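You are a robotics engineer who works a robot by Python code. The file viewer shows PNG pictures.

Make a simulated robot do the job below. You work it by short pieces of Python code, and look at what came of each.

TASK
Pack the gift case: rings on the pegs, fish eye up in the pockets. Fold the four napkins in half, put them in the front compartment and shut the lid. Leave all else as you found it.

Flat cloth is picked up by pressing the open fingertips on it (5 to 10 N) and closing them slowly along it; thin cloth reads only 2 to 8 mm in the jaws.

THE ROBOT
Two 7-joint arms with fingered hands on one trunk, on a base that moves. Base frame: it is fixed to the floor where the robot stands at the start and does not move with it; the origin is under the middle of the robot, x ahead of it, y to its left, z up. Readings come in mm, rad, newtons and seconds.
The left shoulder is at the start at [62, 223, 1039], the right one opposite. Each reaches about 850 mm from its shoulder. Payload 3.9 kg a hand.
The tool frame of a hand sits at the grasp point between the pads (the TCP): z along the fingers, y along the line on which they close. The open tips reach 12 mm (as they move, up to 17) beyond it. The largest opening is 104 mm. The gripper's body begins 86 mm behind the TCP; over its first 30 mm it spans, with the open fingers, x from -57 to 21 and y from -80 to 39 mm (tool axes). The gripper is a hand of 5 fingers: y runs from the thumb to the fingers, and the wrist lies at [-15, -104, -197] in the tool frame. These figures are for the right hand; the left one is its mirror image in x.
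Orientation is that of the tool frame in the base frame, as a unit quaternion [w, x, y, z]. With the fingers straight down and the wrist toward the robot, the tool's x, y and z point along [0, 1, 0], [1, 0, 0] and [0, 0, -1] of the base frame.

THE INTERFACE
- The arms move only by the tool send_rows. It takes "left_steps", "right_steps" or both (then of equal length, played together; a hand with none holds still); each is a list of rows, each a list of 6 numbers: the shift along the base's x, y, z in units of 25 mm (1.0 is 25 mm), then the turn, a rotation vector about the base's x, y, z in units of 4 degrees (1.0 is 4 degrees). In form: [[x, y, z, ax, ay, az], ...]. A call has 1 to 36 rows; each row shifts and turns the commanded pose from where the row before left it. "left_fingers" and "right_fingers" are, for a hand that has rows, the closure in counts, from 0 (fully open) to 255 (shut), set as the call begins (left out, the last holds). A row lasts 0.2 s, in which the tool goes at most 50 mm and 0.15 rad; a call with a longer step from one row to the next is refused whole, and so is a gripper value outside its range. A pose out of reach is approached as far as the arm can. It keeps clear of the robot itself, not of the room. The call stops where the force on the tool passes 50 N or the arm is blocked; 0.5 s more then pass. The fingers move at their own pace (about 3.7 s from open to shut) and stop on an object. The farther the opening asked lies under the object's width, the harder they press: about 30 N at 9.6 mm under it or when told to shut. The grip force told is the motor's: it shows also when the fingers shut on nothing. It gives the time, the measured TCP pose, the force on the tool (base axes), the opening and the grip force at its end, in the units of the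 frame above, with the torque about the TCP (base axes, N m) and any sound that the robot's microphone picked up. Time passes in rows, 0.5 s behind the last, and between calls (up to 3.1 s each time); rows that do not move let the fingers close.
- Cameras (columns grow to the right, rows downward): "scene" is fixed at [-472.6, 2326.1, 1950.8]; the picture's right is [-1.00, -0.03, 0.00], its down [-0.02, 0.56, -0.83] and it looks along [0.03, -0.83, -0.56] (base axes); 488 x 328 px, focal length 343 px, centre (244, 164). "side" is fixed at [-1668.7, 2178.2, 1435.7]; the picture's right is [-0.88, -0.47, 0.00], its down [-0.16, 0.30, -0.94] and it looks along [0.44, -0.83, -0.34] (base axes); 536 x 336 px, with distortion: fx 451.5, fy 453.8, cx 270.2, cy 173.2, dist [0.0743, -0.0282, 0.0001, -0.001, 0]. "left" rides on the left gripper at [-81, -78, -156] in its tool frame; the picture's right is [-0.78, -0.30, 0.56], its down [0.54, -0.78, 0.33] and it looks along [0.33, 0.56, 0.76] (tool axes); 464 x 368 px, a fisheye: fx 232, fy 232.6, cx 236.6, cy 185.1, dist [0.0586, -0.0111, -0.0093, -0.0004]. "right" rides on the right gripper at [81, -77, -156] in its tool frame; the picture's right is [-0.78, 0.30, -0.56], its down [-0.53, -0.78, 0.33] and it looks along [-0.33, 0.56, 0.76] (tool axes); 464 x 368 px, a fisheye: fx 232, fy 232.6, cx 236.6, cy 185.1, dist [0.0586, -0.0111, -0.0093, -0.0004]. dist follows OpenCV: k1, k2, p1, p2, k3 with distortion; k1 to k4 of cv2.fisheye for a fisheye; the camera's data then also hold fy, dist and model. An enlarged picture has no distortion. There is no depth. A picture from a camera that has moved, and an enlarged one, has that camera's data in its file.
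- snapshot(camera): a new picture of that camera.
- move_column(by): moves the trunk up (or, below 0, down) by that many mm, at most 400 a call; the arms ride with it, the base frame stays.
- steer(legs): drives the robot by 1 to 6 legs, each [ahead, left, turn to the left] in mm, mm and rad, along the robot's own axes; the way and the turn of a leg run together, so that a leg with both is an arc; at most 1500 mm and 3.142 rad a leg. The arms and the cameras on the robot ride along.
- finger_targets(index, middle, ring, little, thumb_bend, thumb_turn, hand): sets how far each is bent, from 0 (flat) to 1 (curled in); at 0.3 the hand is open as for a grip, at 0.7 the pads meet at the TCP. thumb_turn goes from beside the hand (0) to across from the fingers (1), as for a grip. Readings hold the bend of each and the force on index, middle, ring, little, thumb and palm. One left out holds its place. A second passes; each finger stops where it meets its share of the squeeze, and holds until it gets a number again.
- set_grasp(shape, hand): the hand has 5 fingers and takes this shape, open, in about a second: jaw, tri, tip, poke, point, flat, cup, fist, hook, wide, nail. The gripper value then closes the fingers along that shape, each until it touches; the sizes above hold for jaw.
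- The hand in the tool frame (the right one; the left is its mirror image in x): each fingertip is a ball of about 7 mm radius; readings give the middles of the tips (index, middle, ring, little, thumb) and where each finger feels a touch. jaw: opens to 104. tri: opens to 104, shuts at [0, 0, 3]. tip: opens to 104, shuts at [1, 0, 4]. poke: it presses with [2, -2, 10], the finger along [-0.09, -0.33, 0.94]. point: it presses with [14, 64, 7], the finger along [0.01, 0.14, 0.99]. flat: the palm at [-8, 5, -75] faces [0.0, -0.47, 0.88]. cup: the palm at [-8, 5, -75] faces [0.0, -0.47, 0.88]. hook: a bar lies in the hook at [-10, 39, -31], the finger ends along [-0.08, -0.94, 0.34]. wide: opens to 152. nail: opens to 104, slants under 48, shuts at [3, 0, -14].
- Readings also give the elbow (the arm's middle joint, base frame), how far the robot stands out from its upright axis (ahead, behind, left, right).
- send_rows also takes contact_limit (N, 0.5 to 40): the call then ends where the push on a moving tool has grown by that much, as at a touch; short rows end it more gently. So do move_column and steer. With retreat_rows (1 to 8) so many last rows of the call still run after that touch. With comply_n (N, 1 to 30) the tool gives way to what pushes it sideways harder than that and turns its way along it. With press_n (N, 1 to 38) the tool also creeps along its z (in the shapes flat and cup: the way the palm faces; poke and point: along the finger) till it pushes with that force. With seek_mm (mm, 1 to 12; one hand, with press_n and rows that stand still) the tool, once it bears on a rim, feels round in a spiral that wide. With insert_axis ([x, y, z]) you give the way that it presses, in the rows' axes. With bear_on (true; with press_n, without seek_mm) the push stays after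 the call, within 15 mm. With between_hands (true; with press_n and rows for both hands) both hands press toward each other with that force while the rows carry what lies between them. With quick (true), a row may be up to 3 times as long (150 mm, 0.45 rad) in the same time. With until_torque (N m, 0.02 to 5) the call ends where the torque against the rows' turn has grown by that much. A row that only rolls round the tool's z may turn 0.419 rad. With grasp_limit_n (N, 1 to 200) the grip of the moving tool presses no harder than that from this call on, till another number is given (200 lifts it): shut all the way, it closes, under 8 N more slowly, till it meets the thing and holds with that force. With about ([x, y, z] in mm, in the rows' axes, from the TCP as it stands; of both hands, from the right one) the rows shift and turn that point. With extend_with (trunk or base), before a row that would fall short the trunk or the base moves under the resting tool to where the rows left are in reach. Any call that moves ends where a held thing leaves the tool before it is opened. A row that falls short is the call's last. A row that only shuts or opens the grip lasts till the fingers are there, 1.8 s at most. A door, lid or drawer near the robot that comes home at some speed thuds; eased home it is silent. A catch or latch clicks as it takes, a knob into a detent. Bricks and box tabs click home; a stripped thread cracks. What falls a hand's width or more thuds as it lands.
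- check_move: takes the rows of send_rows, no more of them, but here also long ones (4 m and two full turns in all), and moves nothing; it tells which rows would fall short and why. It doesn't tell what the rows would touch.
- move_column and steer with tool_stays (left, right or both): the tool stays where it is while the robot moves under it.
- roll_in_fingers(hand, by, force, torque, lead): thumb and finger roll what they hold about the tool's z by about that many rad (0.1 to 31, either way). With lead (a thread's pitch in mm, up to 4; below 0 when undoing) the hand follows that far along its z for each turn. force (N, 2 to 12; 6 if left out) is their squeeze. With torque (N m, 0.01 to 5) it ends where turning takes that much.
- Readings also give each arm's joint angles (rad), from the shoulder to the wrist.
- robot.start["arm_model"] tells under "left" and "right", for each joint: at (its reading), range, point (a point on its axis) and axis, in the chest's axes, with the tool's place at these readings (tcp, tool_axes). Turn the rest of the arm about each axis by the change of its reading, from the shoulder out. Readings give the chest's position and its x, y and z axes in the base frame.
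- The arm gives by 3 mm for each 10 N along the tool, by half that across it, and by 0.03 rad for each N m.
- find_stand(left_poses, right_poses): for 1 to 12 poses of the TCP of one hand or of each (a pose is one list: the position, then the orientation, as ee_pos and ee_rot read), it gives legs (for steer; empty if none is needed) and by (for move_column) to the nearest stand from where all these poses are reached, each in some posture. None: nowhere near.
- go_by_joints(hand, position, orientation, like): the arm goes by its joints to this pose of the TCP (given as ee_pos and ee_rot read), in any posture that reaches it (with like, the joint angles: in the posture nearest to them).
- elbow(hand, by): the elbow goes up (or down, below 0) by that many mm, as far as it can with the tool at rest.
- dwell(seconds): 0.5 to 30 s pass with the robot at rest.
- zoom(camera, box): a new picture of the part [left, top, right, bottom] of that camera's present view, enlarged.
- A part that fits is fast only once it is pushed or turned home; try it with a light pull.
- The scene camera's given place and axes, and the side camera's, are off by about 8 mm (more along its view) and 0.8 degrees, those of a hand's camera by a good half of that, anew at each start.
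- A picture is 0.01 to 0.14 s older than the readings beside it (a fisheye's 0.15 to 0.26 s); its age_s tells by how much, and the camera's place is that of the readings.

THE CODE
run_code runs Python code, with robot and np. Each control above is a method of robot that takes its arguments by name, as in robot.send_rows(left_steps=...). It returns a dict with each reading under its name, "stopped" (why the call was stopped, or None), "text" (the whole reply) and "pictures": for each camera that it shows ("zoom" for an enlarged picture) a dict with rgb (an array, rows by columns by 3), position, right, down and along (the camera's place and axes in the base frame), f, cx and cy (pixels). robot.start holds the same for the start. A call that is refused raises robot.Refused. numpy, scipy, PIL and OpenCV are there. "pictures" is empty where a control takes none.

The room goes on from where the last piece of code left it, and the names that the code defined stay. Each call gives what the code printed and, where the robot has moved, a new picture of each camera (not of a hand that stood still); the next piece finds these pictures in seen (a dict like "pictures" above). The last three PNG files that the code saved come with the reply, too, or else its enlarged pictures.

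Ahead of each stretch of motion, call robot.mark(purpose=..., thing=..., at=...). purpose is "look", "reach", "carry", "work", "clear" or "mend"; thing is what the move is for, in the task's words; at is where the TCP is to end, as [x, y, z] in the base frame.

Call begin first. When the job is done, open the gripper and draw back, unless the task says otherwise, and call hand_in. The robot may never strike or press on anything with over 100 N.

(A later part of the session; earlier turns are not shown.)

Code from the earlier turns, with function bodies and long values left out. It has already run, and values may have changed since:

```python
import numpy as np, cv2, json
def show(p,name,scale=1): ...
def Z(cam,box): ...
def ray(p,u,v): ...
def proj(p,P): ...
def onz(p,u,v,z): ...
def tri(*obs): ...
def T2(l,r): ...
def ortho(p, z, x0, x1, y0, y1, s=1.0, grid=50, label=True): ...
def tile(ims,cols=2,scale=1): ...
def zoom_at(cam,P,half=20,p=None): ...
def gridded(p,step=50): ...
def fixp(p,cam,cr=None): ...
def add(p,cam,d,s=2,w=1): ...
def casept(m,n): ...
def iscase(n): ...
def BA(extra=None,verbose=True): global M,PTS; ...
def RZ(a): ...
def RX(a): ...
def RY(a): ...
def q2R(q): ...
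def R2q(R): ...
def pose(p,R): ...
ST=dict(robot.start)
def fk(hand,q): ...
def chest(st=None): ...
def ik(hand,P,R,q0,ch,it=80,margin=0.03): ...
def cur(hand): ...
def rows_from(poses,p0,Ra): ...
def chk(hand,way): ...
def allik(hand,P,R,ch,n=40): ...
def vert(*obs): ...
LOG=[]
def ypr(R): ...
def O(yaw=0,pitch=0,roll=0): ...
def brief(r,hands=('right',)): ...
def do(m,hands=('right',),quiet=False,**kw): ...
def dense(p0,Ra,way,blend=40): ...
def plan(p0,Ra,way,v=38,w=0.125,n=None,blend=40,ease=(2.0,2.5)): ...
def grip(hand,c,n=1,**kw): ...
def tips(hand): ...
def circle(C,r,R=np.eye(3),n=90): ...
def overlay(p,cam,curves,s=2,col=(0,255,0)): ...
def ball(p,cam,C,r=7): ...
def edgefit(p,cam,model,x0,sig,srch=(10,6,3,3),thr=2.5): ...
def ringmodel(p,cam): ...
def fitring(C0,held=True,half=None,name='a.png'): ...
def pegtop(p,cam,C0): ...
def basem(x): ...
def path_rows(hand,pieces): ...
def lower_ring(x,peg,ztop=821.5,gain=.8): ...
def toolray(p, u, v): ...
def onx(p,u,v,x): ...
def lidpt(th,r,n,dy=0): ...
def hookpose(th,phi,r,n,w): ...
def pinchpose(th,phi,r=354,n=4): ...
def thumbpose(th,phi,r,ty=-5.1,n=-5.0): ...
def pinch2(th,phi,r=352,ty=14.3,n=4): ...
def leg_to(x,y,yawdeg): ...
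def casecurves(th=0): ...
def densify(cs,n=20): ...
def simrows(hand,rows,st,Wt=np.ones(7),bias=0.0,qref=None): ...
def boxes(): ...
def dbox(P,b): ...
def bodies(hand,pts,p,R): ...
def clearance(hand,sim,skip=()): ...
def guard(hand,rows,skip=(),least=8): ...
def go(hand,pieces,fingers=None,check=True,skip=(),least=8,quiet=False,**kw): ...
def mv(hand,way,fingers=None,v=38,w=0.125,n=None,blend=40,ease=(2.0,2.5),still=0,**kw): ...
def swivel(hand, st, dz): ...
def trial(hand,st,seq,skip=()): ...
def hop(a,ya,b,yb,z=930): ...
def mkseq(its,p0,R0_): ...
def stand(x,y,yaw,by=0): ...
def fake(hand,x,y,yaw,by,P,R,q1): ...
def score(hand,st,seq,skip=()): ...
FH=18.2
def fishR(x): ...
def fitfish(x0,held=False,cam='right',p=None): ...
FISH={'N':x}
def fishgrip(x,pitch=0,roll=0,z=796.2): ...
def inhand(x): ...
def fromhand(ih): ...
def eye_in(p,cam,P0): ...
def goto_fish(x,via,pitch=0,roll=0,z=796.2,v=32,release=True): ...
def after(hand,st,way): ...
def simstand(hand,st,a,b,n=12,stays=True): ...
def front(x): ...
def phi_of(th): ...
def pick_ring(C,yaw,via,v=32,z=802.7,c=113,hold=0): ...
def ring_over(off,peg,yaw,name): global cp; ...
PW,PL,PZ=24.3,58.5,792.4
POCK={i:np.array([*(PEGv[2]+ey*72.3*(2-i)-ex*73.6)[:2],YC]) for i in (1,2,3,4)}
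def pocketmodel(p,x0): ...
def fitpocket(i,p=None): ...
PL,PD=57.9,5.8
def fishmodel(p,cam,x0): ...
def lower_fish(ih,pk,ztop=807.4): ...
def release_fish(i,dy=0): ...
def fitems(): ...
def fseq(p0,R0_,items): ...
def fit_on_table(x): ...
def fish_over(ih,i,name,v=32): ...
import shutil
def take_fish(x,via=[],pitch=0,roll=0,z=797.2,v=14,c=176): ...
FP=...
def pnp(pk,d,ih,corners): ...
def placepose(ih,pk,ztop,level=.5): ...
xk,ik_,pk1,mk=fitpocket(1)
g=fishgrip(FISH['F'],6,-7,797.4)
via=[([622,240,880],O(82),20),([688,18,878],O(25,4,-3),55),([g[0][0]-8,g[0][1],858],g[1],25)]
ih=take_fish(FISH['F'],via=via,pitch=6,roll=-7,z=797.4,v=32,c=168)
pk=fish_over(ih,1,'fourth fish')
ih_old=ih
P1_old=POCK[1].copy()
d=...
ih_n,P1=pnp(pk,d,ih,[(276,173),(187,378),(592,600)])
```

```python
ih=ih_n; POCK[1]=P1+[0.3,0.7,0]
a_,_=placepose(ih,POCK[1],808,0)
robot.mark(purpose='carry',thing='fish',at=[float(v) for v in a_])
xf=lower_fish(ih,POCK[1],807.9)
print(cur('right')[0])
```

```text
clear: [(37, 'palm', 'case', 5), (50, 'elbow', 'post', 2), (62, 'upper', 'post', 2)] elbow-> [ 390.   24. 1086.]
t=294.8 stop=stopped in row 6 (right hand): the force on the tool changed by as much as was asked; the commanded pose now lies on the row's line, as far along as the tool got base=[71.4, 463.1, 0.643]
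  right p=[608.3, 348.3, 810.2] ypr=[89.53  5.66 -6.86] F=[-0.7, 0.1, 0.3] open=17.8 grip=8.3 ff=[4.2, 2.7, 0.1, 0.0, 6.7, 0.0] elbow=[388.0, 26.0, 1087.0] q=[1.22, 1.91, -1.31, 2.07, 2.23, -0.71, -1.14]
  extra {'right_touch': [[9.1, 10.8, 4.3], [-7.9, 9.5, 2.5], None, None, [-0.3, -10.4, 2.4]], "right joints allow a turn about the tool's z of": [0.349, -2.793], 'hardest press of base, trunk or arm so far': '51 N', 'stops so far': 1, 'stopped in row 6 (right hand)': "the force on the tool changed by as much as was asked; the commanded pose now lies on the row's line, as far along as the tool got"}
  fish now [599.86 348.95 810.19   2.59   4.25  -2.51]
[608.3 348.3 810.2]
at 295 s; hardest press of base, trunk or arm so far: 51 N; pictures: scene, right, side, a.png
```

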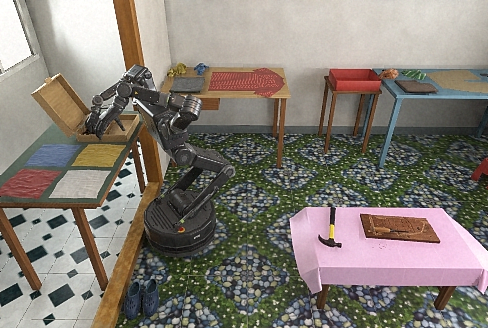

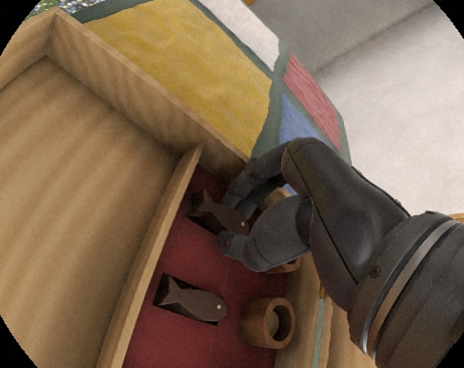

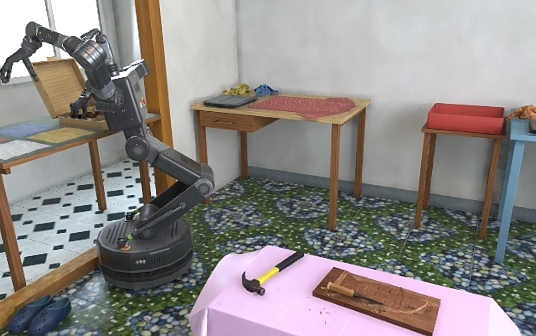

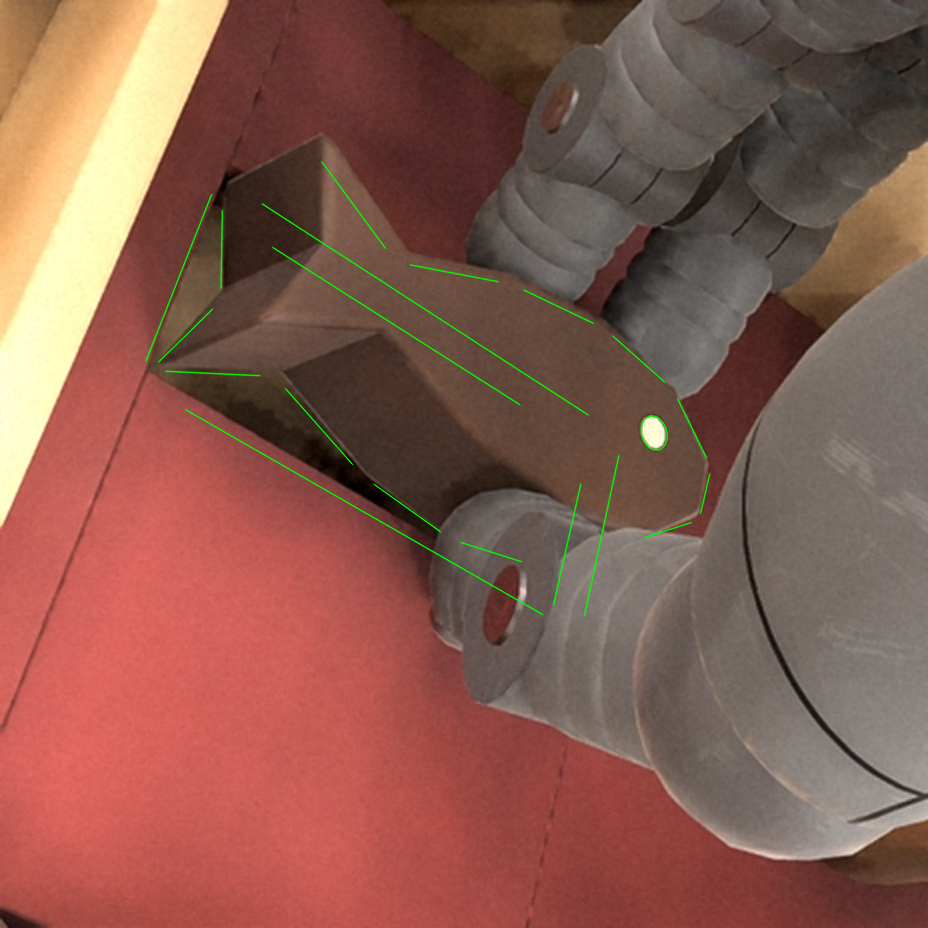

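```python
xf=fromhand(ih)
p1=zoom_at('right',[574,349,795],22); show(p1,'a.png',2)
p2=zoom_at('right',xf[:3]-[0,0,8],52); show(p2,'b.png',2)
print(FP)
```

```text
{'tl': [-27.3, 10, 0], 'tn': [-23.3, 0, 0], 'br': [-27.3, -10, -18.2], 'bl': [-27.3, 10, -18.2], 'bn': [-23.3, 0, -18.2], 'bw': [-15, -4.2, -18.2], 'tw': [-15, -4.2, 0], 'lw': [-15, 4.2, 0], 'eye': [19, 2.7, 0], 'l1': [-2, 9, 0], 'l2': [10, 10.4, 0], 'l3': [20.3, 8.6, 0], 'b1': [-2, -9, -18.2], 'nl': [27.5, 3, 0], 'nr': [27.5, -3, 0]}
at 295 s; hardest press of base, trunk or arm so far: 51 N; pictures: a.png, b.png
```

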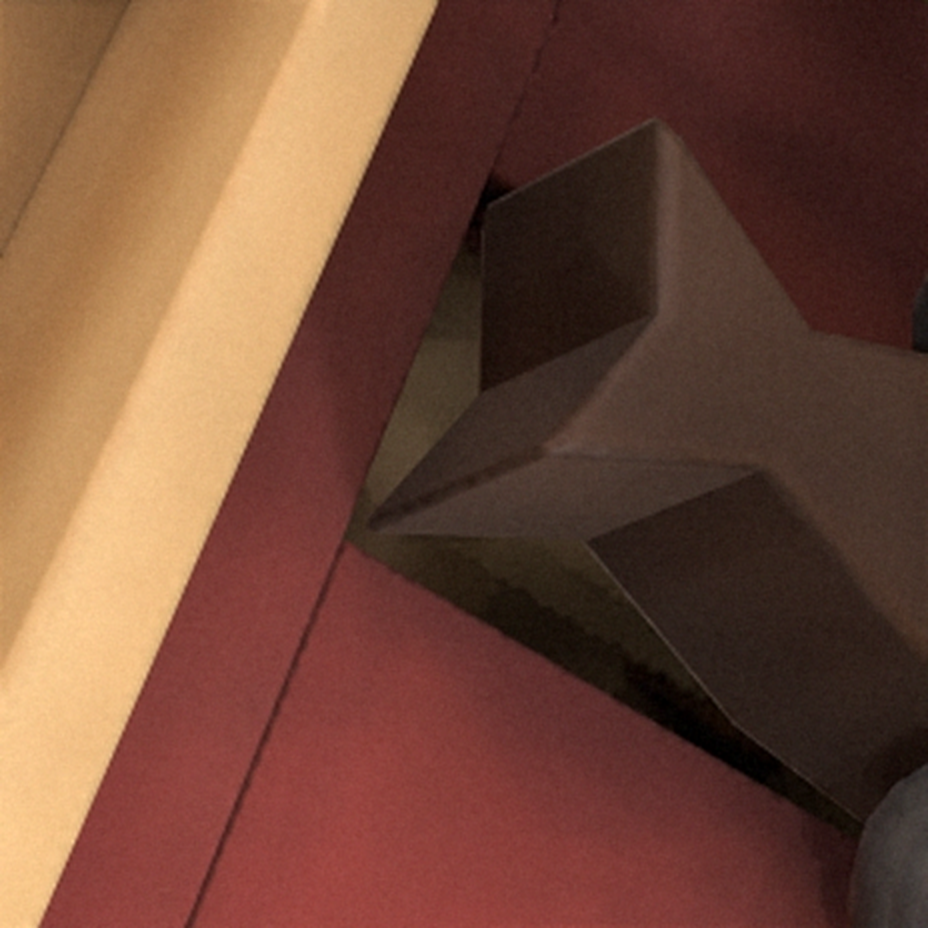

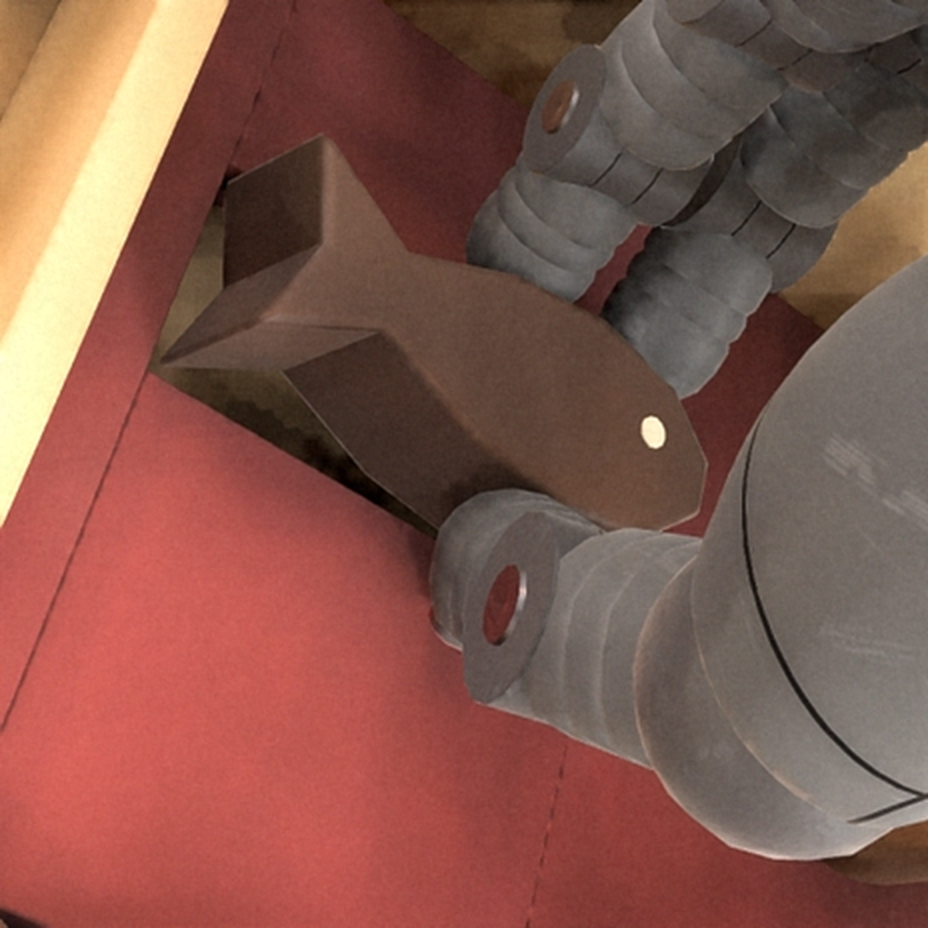

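```python
d=dict(tl=(323,135), tn=(322,243), br=(160,364), bl=(224,184), bn=(223,287), bw=(283,371), tw=(380,330), lw=(409,251), eye=(653,431), l1=(510,275), l2=(602,319), l3=(678,393), nl=(707,463), nr=(699,514), b1=(366,472))
ih2,P2=pnp(p2,d,ih,[(229,165),(148,373),(437,540)])
x2=fromhand(ih2); Rf=fishR(x2)
for k,v in dict(tailL=[-27.3,10,-18.2],tailR=[-27.3,-10,-18.2],midR=[10,-10.4,-18.2],midL=[10,10.4,-18.2],r3=[20.3,-8.6,-18.2],noseL=[27.5,3,-18.2],noseR=[27.5,-3,-18.2]).items():
    w=x2[:3]+Rf@v; print(k,w, RZ(-P2[2])@(w-np.r_[P2[:2],793.2]))
print(LOG[-1].keys() if isinstance(LOG[-1],dict) else type(LOG[-1]))
print({k:ST[k] for k in ST if 'right' in k and ('torque' in k or 'force' in k)})
```

```text
fish [599.86 348.95 810.19   2.59   4.25  -2.51] -> [600.3  350.21 809.79   2.02   2.88  -0.89] rms 1.97
pocket [601.02 350.77 793.2 ] 2.4338838031616445 width 24.59377737332804
tailL [572.96 360.17 791.64] [-27.64  10.58  -1.56]
tailR [573.66 340.2  790.65] [-27.79  -9.4   -2.55]
midR [610.95 341.09 791.27] [  9.5  -10.1   -1.93]
midL [610.21 361.85 792.31] [ 9.65 10.68 -0.89]
r3 [621.17 343.24 791.54] [19.82 -8.38 -1.66]
noseL [627.96 355.06 792.24] [27.1   3.14 -0.96]
noseR [628.17 349.08 791.94] [27.05 -2.85 -1.26]
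<class 'tuple'>
{'right_force': [-0.7, 0.1, 0.3], 'right_wrist_torque': [-0.03, -0.07, -0.04], 'right_finger_force': 8.3, 'right_finger forces': [4.2, 2.7, 0.1, 0.0, 6.7, 0.0], 'right_mean force': [-0.78, 0.17, 0.45]}
at 295 s; hardest press of base, trunk or arm so far: 51 N; pictures: none, as the robot has not moved
```

```python
ih=ih2; POCK[1]=P2
p,R=cur('right')
r=mv('right',[(p+[0.3,0,-2.4],R)],v=1.2,w=.05,ease=(1,1),contact_limit=4)
pz=zoom_at('right',fromhand(ih)[:3]-[0,0,8],52); show(pz,'a.png',2)
```

```text
clear: [(37, 'palm', 'case', 3), (51, 'elbow', 'post', 0), (63, 'upper', 'post', 0)] elbow-> [ 391.   25. 1085.]
t=295.9 stop=None base=[71.4, 463.1, 0.643]
  right p=[608.8, 348.0, 808.6] ypr=[89.55  5.77 -6.98] F=[-0.2, -1.0, 2.5] open=17.8 grip=8.1 ff=[4.4, 4.2, 0.1, 0.0, 7.5, 0.1] elbow=[389.0, 26.0, 1087.0] q=[1.22, 1.91, -1.32, 2.07, 2.23, -0.7, -1.14]
  extra {'right_touch': [[9.1, 11.2, 3.3], [-7.6, 10.3, 2.9], None, None, [-0.5, -12.3, 4.2]], "right joints allow a turn about the tool's z of": [0.349, -2.793], 'hardest press of base, trunk or arm so far': '51 N', 'stops so far': 1}
at 296 s; hardest press of base, trunk or arm so far: 51 N; pictures: scene, side, a.png
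```

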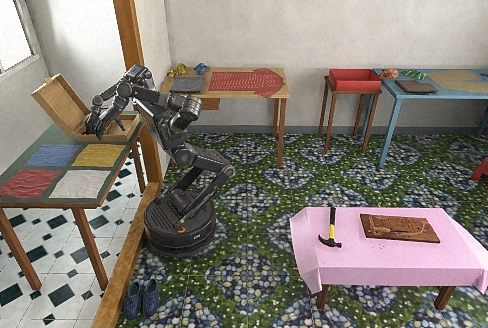

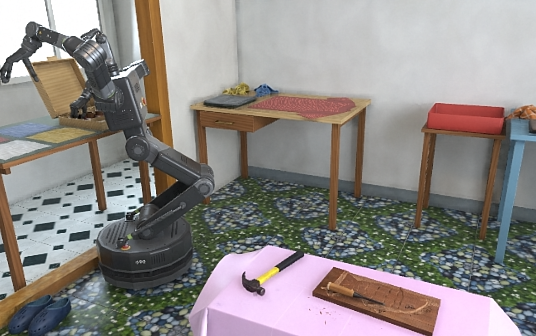

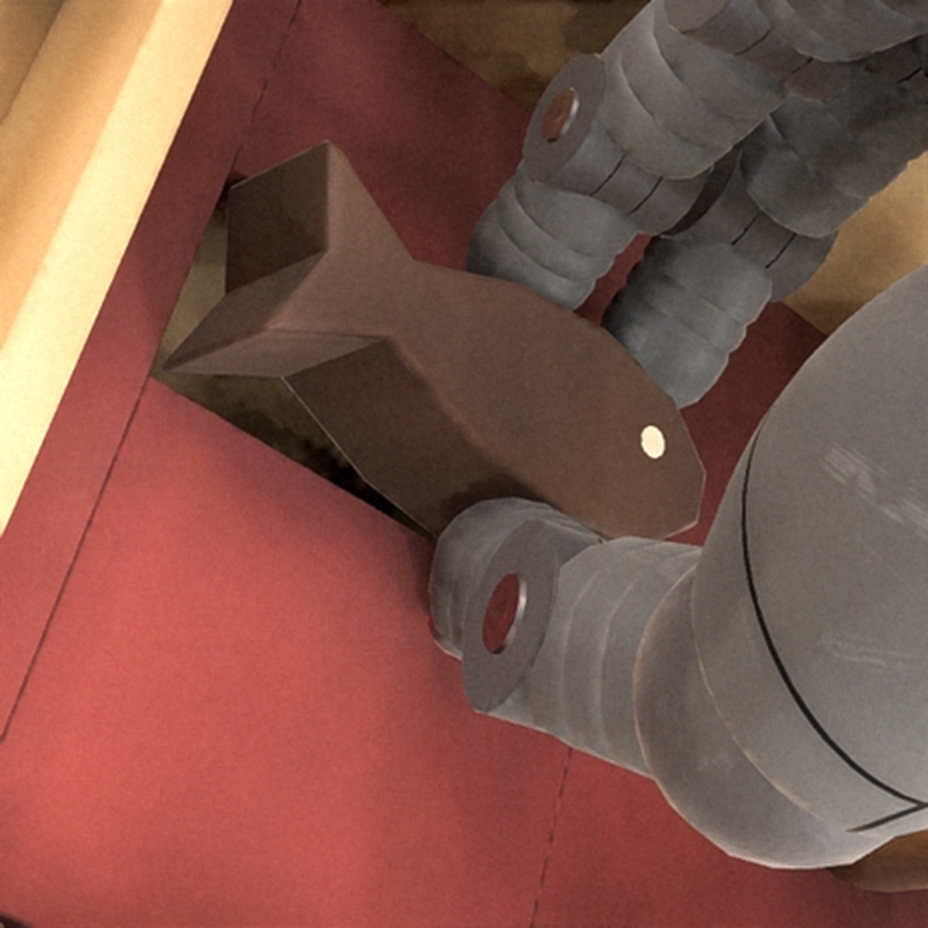

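```python
release_fish(1,dy=-2)
```

```text
clear: [(38, 'palm', 'case', 0), (45, 'elbow', 'post', 6), (57, 'upper', 'post', 6)] elbow-> [ 374.   19. 1093.]
  in pocket [601.21 349.64 807.37  -1.89  -0.43   7.18] (138, 143, 0.6)
at 299 s; hardest press of base, trunk or arm so far: 51 N; pictures: scene, right, side, a.png
```

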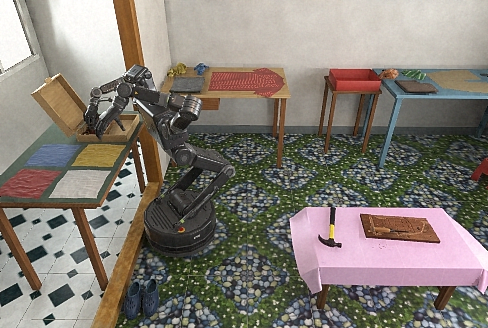

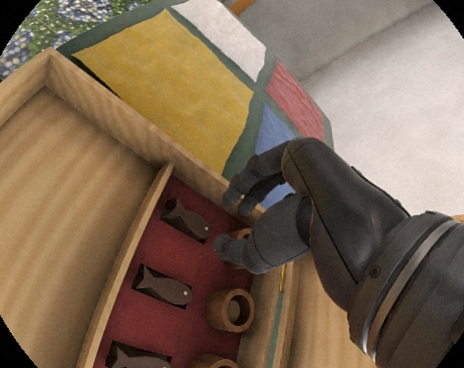

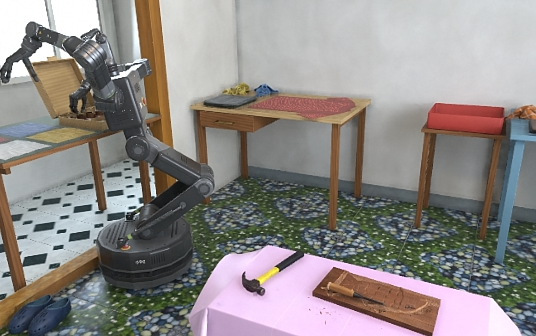

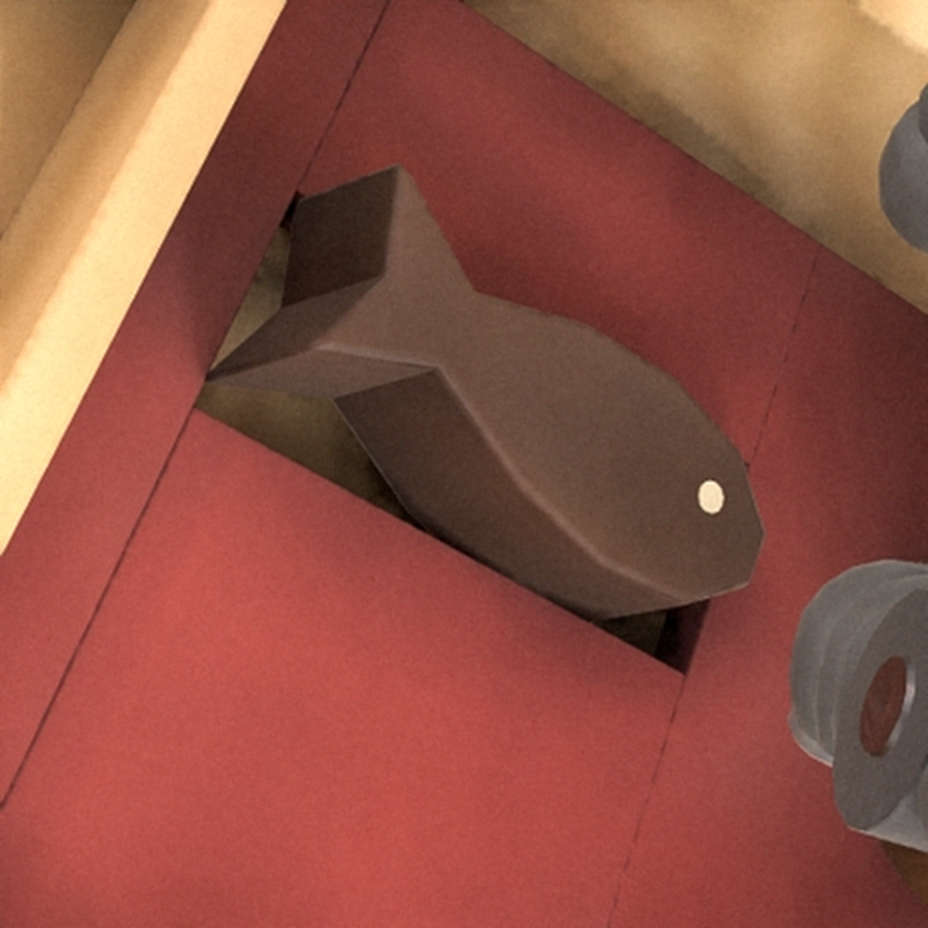

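```python
pA=zoom_at('right',[575,349,795],22); show(pA,'a.png',2)
pB=zoom_at('right',[603,277,797],52); show(pB,'b.png',2)
pC=zoom_at('right',[605,207,797],52); show(pC,'c.png',2)
print(cur('right')[0], ST['right_ee_pos'] if 'right_ee_pos' in ST else ST.keys())
```

```text
[610.9 338.8 861. ] [610.9, 338.8, 861.0]
at 299 s; hardest press of base, trunk or arm so far: 51 N; pictures: a.png, b.png, c.png
```

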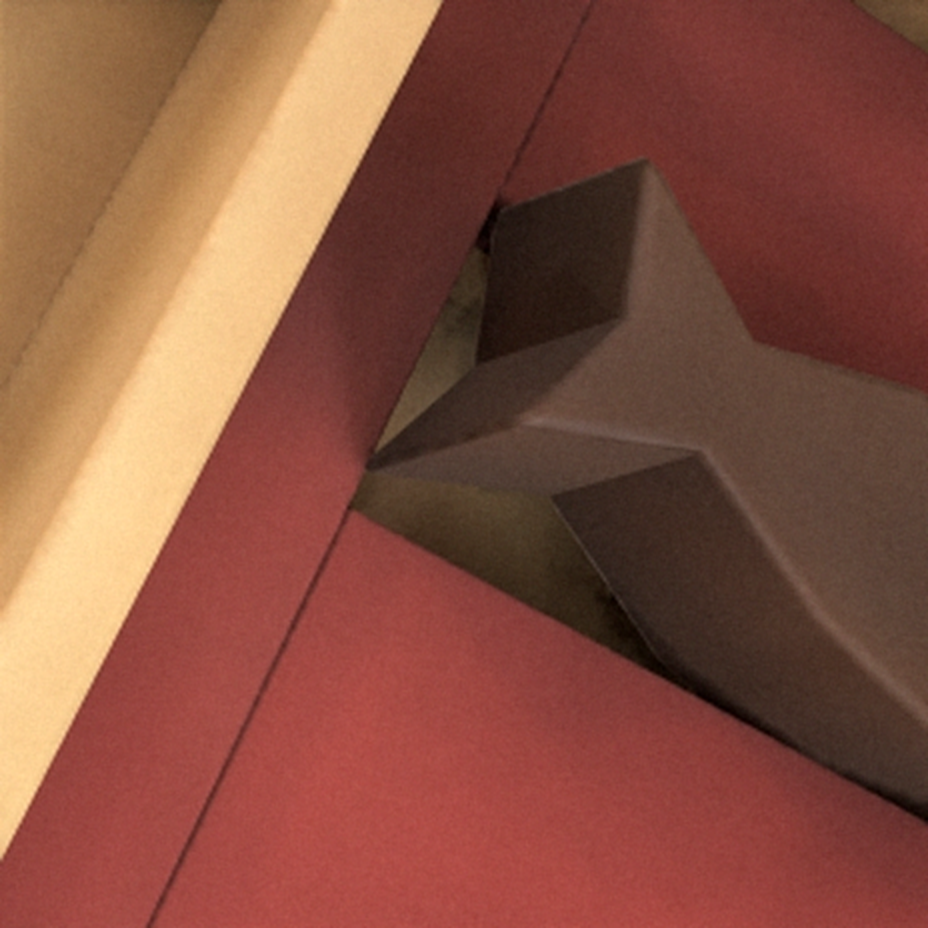

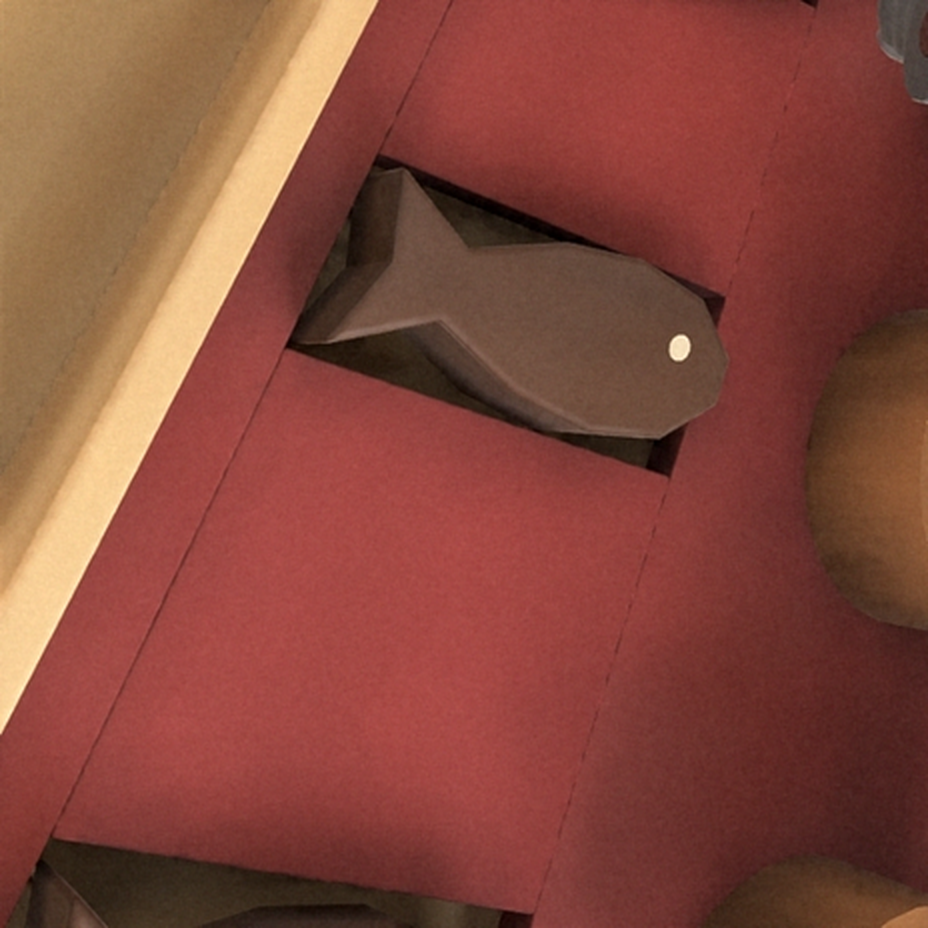

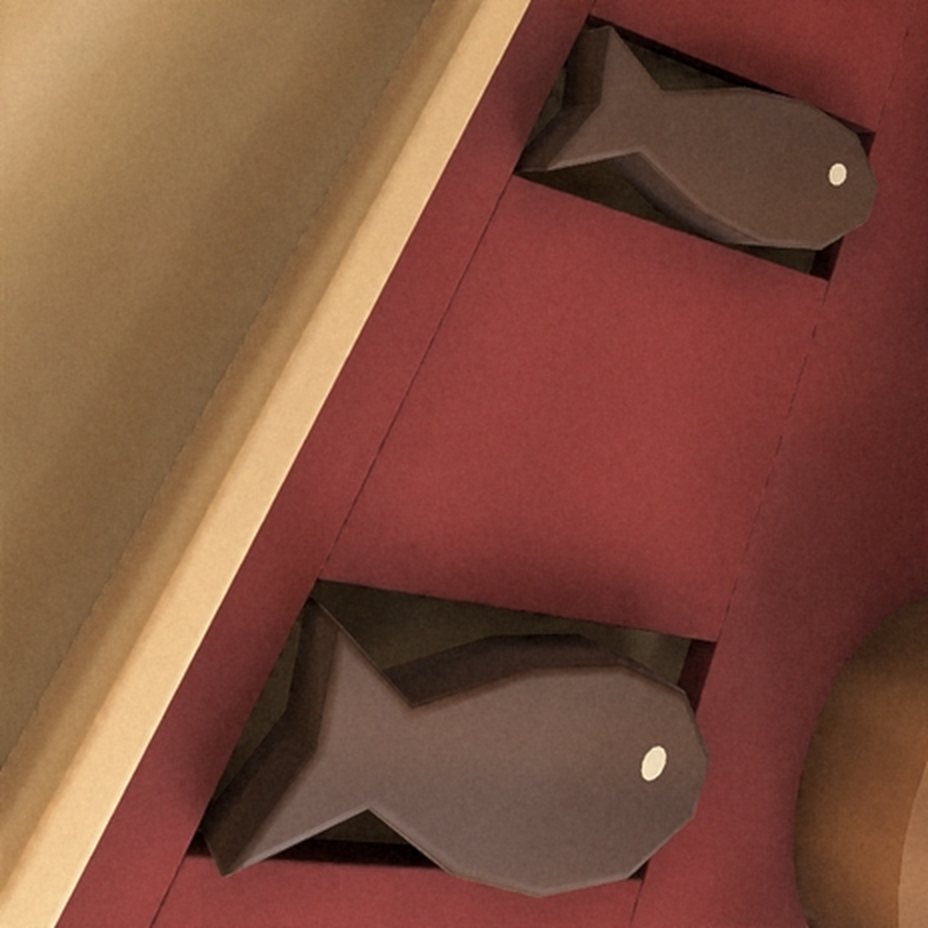

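```python
p,R=cur('right')
tp=np.array(ST['right_fingertips']) if 'right_fingertips' in ST else None
print([k for k in ST if 'right' in k])
print(tips('right'))
```

```text
['right_ee_pos', 'right_ee_rot', 'right_force', 'right_wrist_torque', 'right_opening', 'right_finger_force', 'right_shape', 'right_bend', 'right_finger forces', 'right_fingertips', 'right_joint angles', 'right_elbow', "right joints allow a turn about the tool's z of", 'right_mean force', 'right_touch', 'stopped in row 8 (right hand)', 'stopped in row 9 (right hand)', 'the right forearm leant on something, up to 53 N', 'stopped in row 6 (right hand)', 'stopped in row 4 (right hand)']
[[602.78 359.81 857.5 ]
 [620.26 359.39 860.33]
 [628.65 326.24 918.36]
 [638.48 323.93 925.73]
 [611.32 317.91 855.76]]
at 299 s; hardest press of base, trunk or arm so far: 51 N; pictures: none, as the robot has not moved
```

```python
p,R=cur('right'); T_=tips('right'); off=T_[0]-p
tgt=np.array([596.0,349.8,808+7])-off
print(tgt)
robot.mark(purpose='mend',thing='fish',at=[float(v) for v in tgt+[2.5,0,-3]])
r=mv('right',[(tgt+[0,0,7],R)],v=14,ease=(1.5,1.5),quiet=True)
r=mv('right',[(tgt+[0,0,-2],R)],v=2.5,ease=(1,1),contact_limit=2.5)
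print(tips('right'))
pz=zoom_at('right',[601,350,800],52); show(pz,'a.png',2)
```

```text
[604.12 328.79 818.5 ]
  clear: [(44, 'elbow', 'post', 4), (54, 'palm', 'case', 4), (56, 'upper', 'post', 4)] elbow-> [ 370.   18. 1093.]
  clear: [(44, 'elbow', 'post', 0), (45, 'palm', 'case', 4), (56, 'upper', 'post', 0)] elbow-> [ 373.   18. 1091.]
t=301.8 stop=stopped in row 5 (right hand): the force on the tool changed by as much as was asked; the commanded pose now lies on the row's line, as far along as the tool got base=[71.4, 463.1, 0.643]
  right p=[604.2, 329.3, 820.8] ypr=[89.54  5.77 -6.86] F=[-0.4, 0.0, 0.7] open=25.0 grip=0.1 ff=[0.5, 0.0, 0.0, 0.0, 0.1, 0.0] elbow=[371.0, 20.0, 1093.0] q=[1.25, 1.96, -1.33, 2.07, 2.29, -0.76, -1.2]
  extra {'right_touch': [[13.7, 21.2, 12.0], None, None, None, None], "right joints allow a turn about the tool's z of": [0.524, -2.793], 'hardest press of base, trunk or arm so far': '51 N', 'stops so far': 1, 'stopped in row 5 (right hand)': "the force on the tool changed by as much as was asked; the commanded pose now lies on the row's line, as far along as the tool got"}
[[596.07 350.32 817.36]
 [613.56 349.9  820.15]
 [622.06 316.63 878.1 ]
 [631.92 314.31 885.44]
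 [604.61 308.42 815.52]]
at 302 s; hardest press of base, trunk or arm so far: 51 N; pictures: scene, right, side, a.png
```

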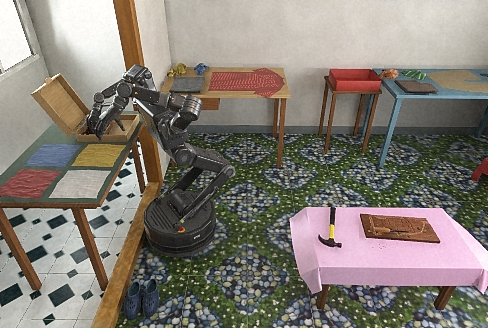

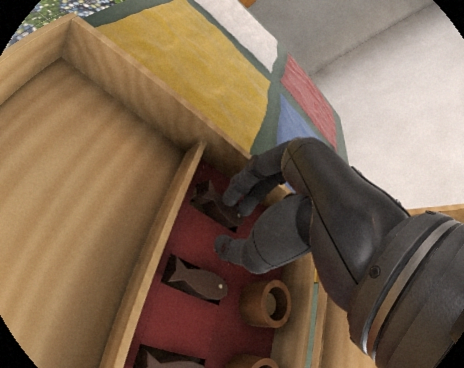

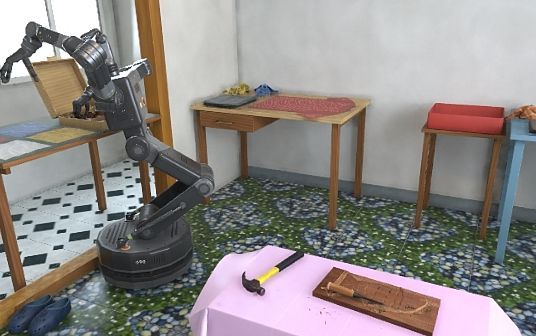

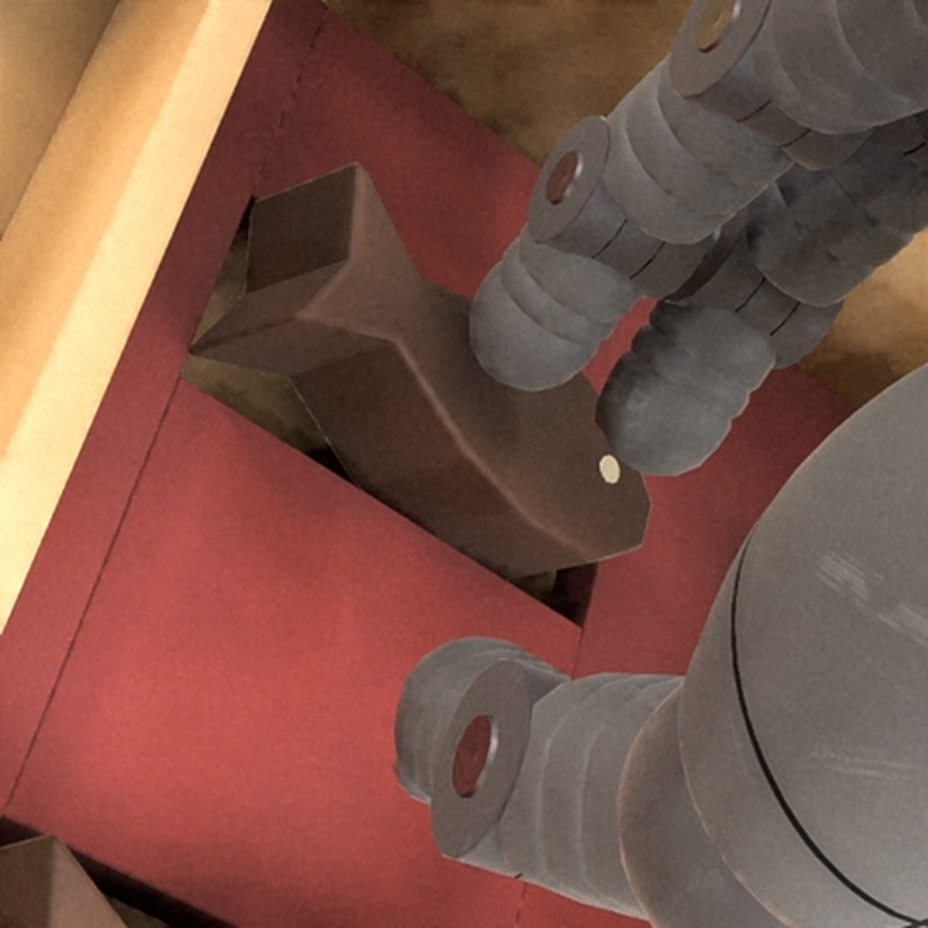

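```python
p,R=cur('right')
r=go('right',[('hold',1),([(p+[2.6,-0.4,0],R)],dict(n=5,ease=(1,1))),('hold',3)],press_n=3,insert_axis=[0,0,-1])
print(tips('right'))
pz=zoom_at('right',[601,350,800],52); show(pz,'a.png',2)
```

```text
clear: [(44, 'elbow', 'post', 0), (50, 'palm', 'case', 0), (56, 'upper', 'post', 0)] elbow-> [ 374.   19. 1091.]
t=304.1 stop=None base=[71.4, 463.1, 0.643]
  right p=[606.0, 328.7, 820.5] ypr=[89.54  5.77 -6.86] F=[-0.7, -0.2, 3.3] open=24.0 grip=0.0 ff=[3.0, 0.1, 0.1, 0.0, 0.0, 0.0] elbow=[372.0, 20.0, 1092.0] q=[1.25, 1.96, -1.33, 2.06, 2.29, -0.76, -1.21]
  extra {'left_mean force': [0.07, 0.54, -0.1], 'right_mean force': [-0.48, -0.15, 2.76], 'right_touch': [[12.2, 20.2, 12.3], None, None, None, None], "right joints allow a turn about the tool's z of": [0.524, -2.793], 'hardest press of base, trunk or arm so far': '51 N', 'stops so far': 1}
[[598.93 348.38 817.25]
 [615.36 349.3  819.85]
 [623.86 316.03 877.8 ]
 [633.72 313.71 885.14]
 [606.41 307.82 815.22]]
at 304 s; hardest press of base, trunk or arm so far: 51 N; pictures: scene, side, a.png
```

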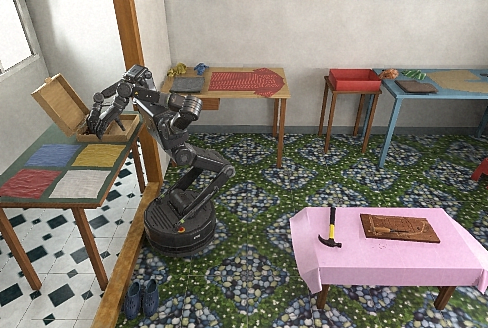

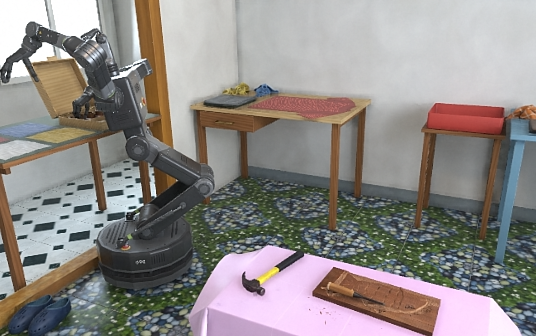

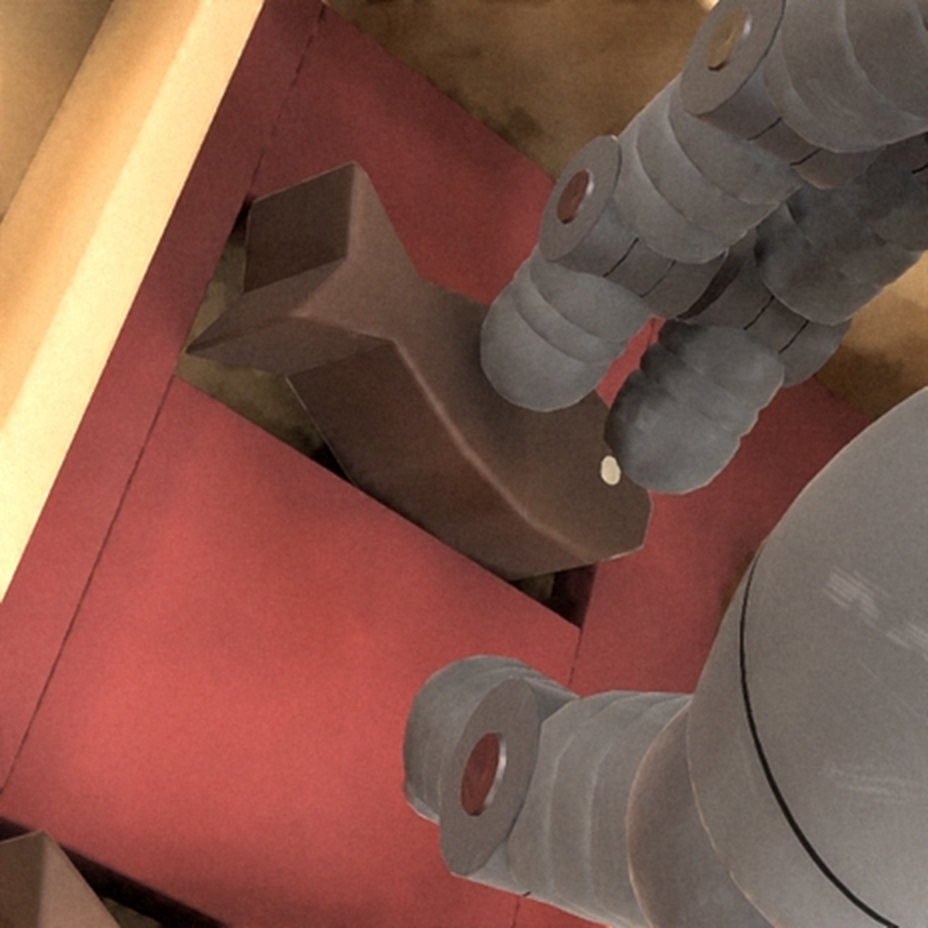

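```python
p,R=cur('right')
tg=np.array([609.0,347.6,809.2])
robot.mark(purpose='mend',thing='fish',at=[610.6,348.,809.])
r=mv('right',[(p+[0,1,4],R,2),(tg+[0,0,15],R,4),(tg,R)],v=7,ease=(1,2),fingers=190,contact_limit=4)
print(tips('right'))
pz=zoom_at('right',[601,350,800],52); show(pz,'a.png',2)
```

```text
clear: [(38, 'palm', 'case', 6), (45, 'elbow', 'post', 0), (57, 'upper', 'post', 0)] elbow-> [ 390.   25. 1086.]
t=306.6 stop=stopped in row 7 (right hand): the force on the tool changed by as much as was asked; the commanded pose now lies on the row's line, as far along as the tool got base=[71.4, 463.1, 0.643]
  right p=[610.3, 346.4, 811.6] ypr=[89.55  5.77 -6.98] F=[-0.7, -1.9, 0.1] open=24.8 grip=0.1 ff=[0.0, 1.6, 0.0, 0.0, 0.1, 0.0] elbow=[388.0, 26.0, 1087.0] q=[1.22, 1.91, -1.31, 2.06, 2.24, -0.72, -1.14]
  extra {'right_touch': [None, [-7.8, 46.4, -15.0], None, None, None], "right joints allow a turn about the tool's z of": [0.349, -2.793], 'hardest press of base, trunk or arm so far': '51 N', 'stops so far': 1, 'stopped in row 7 (right hand)': "the force on the tool changed by as much as was asked; the commanded pose now lies on the row's line, as far along as the tool got"}
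[[602.64 369.06 808.77]
 [619.66 366.99 810.97]
 [628.05 333.73 868.93]
 [637.89 331.4  876.3 ]
 [610.47 324.87 805.82]]
at 307 s; hardest press of base, trunk or arm so far: 51 N; pictures: scene, right, side, a.png
```

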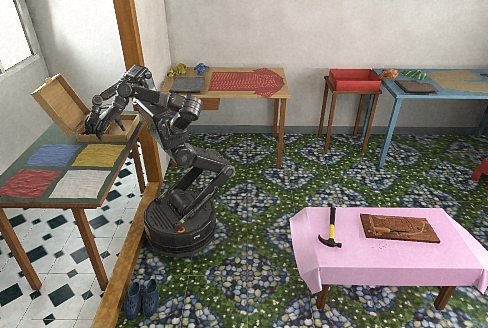

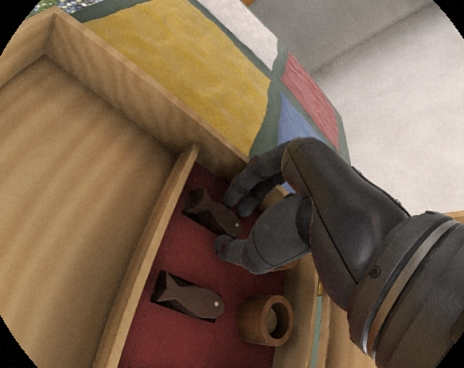

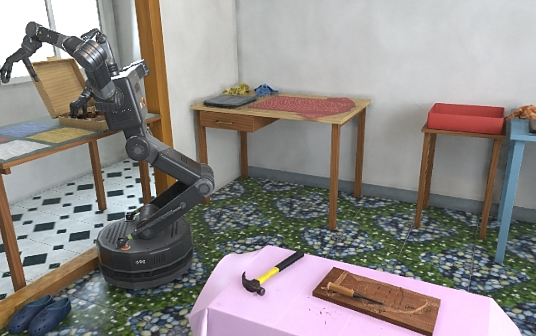

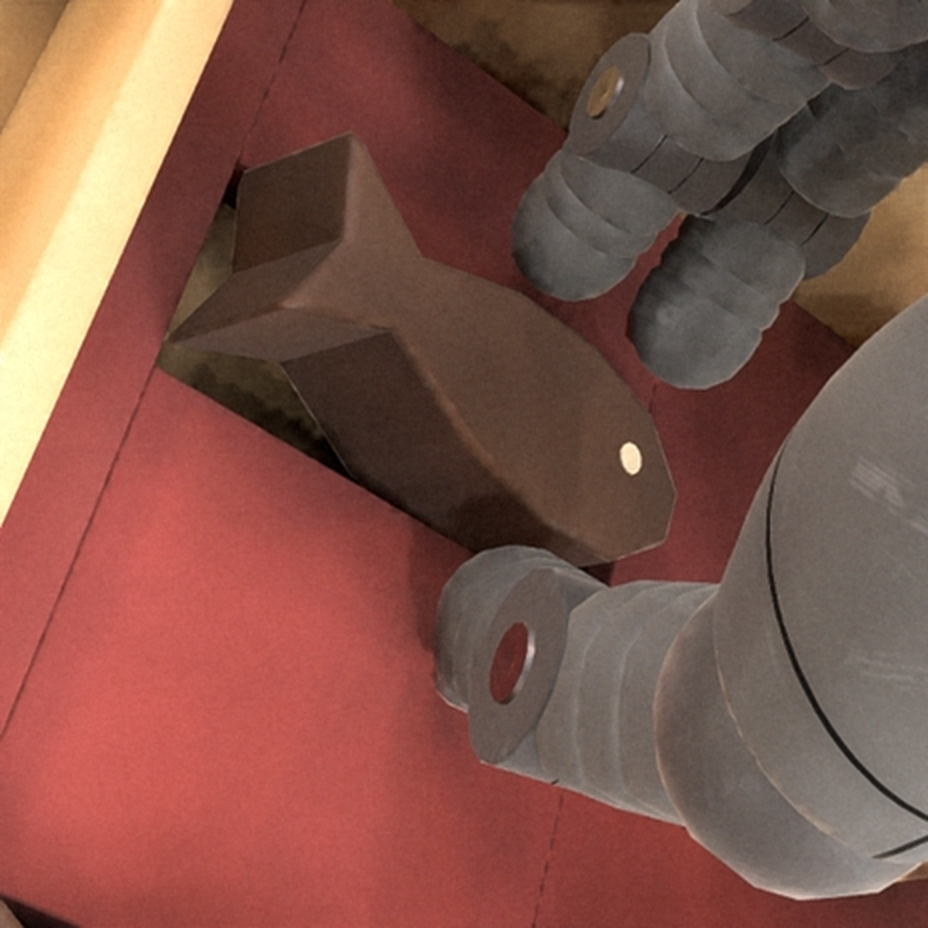

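```python
p,R=cur('right')
r=go('right',[('hold',1),([(np.array([610.3,347.0,808.9]),R)],dict(n=2,ease=(1,1)))],fingers=202,quiet=True)
r=go('right',[('hold',4)],fingers=255,grasp_limit_n=8)
pz=zoom_at('right',[601,350,800],52); show(pz,'a.png',2)
```

```text
clear: [(38, 'palm', 'case', 2), (50, 'elbow', 'post', 0), (62, 'upper', 'post', 0)] elbow-> [ 390.   24. 1085.]
  clear: [(38, 'palm', 'case', 0), (50, 'elbow', 'post', 0), (62, 'upper', 'post', 0)] elbow-> [ 390.   24. 1085.]
t=309.2 stop=None base=[71.4, 463.1, 0.643]
  right p=[609.7, 348.1, 808.9] ypr=[89.54  5.66 -6.98] F=[-0.2, 0.0, 2.0] open=16.5 grip=8.2 ff=[4.6, 3.6, 0.0, 0.0, 8.8, 0.0] elbow=[389.0, 26.0, 1086.0] q=[1.22, 1.9, -1.31, 2.07, 2.23, -0.71, -1.14]
  extra {'left_mean force': [0.04, 0.64, -0.17], 'right_mean force': [-0.32, -0.51, 2.51], 'right_touch': [[9.1, 9.4, 4.2], [-7.3, 10.1, 5.2], None, None, [1.6, -12.6, 4.4]], "right joints allow a turn about the tool's z of": [0.349, -2.793], 'hardest press of base, trunk or arm so far': '51 N', 'stops so far': 1}
at 309 s; hardest press of base, trunk or arm so far: 51 N; pictures: scene, right, side, a.png
```

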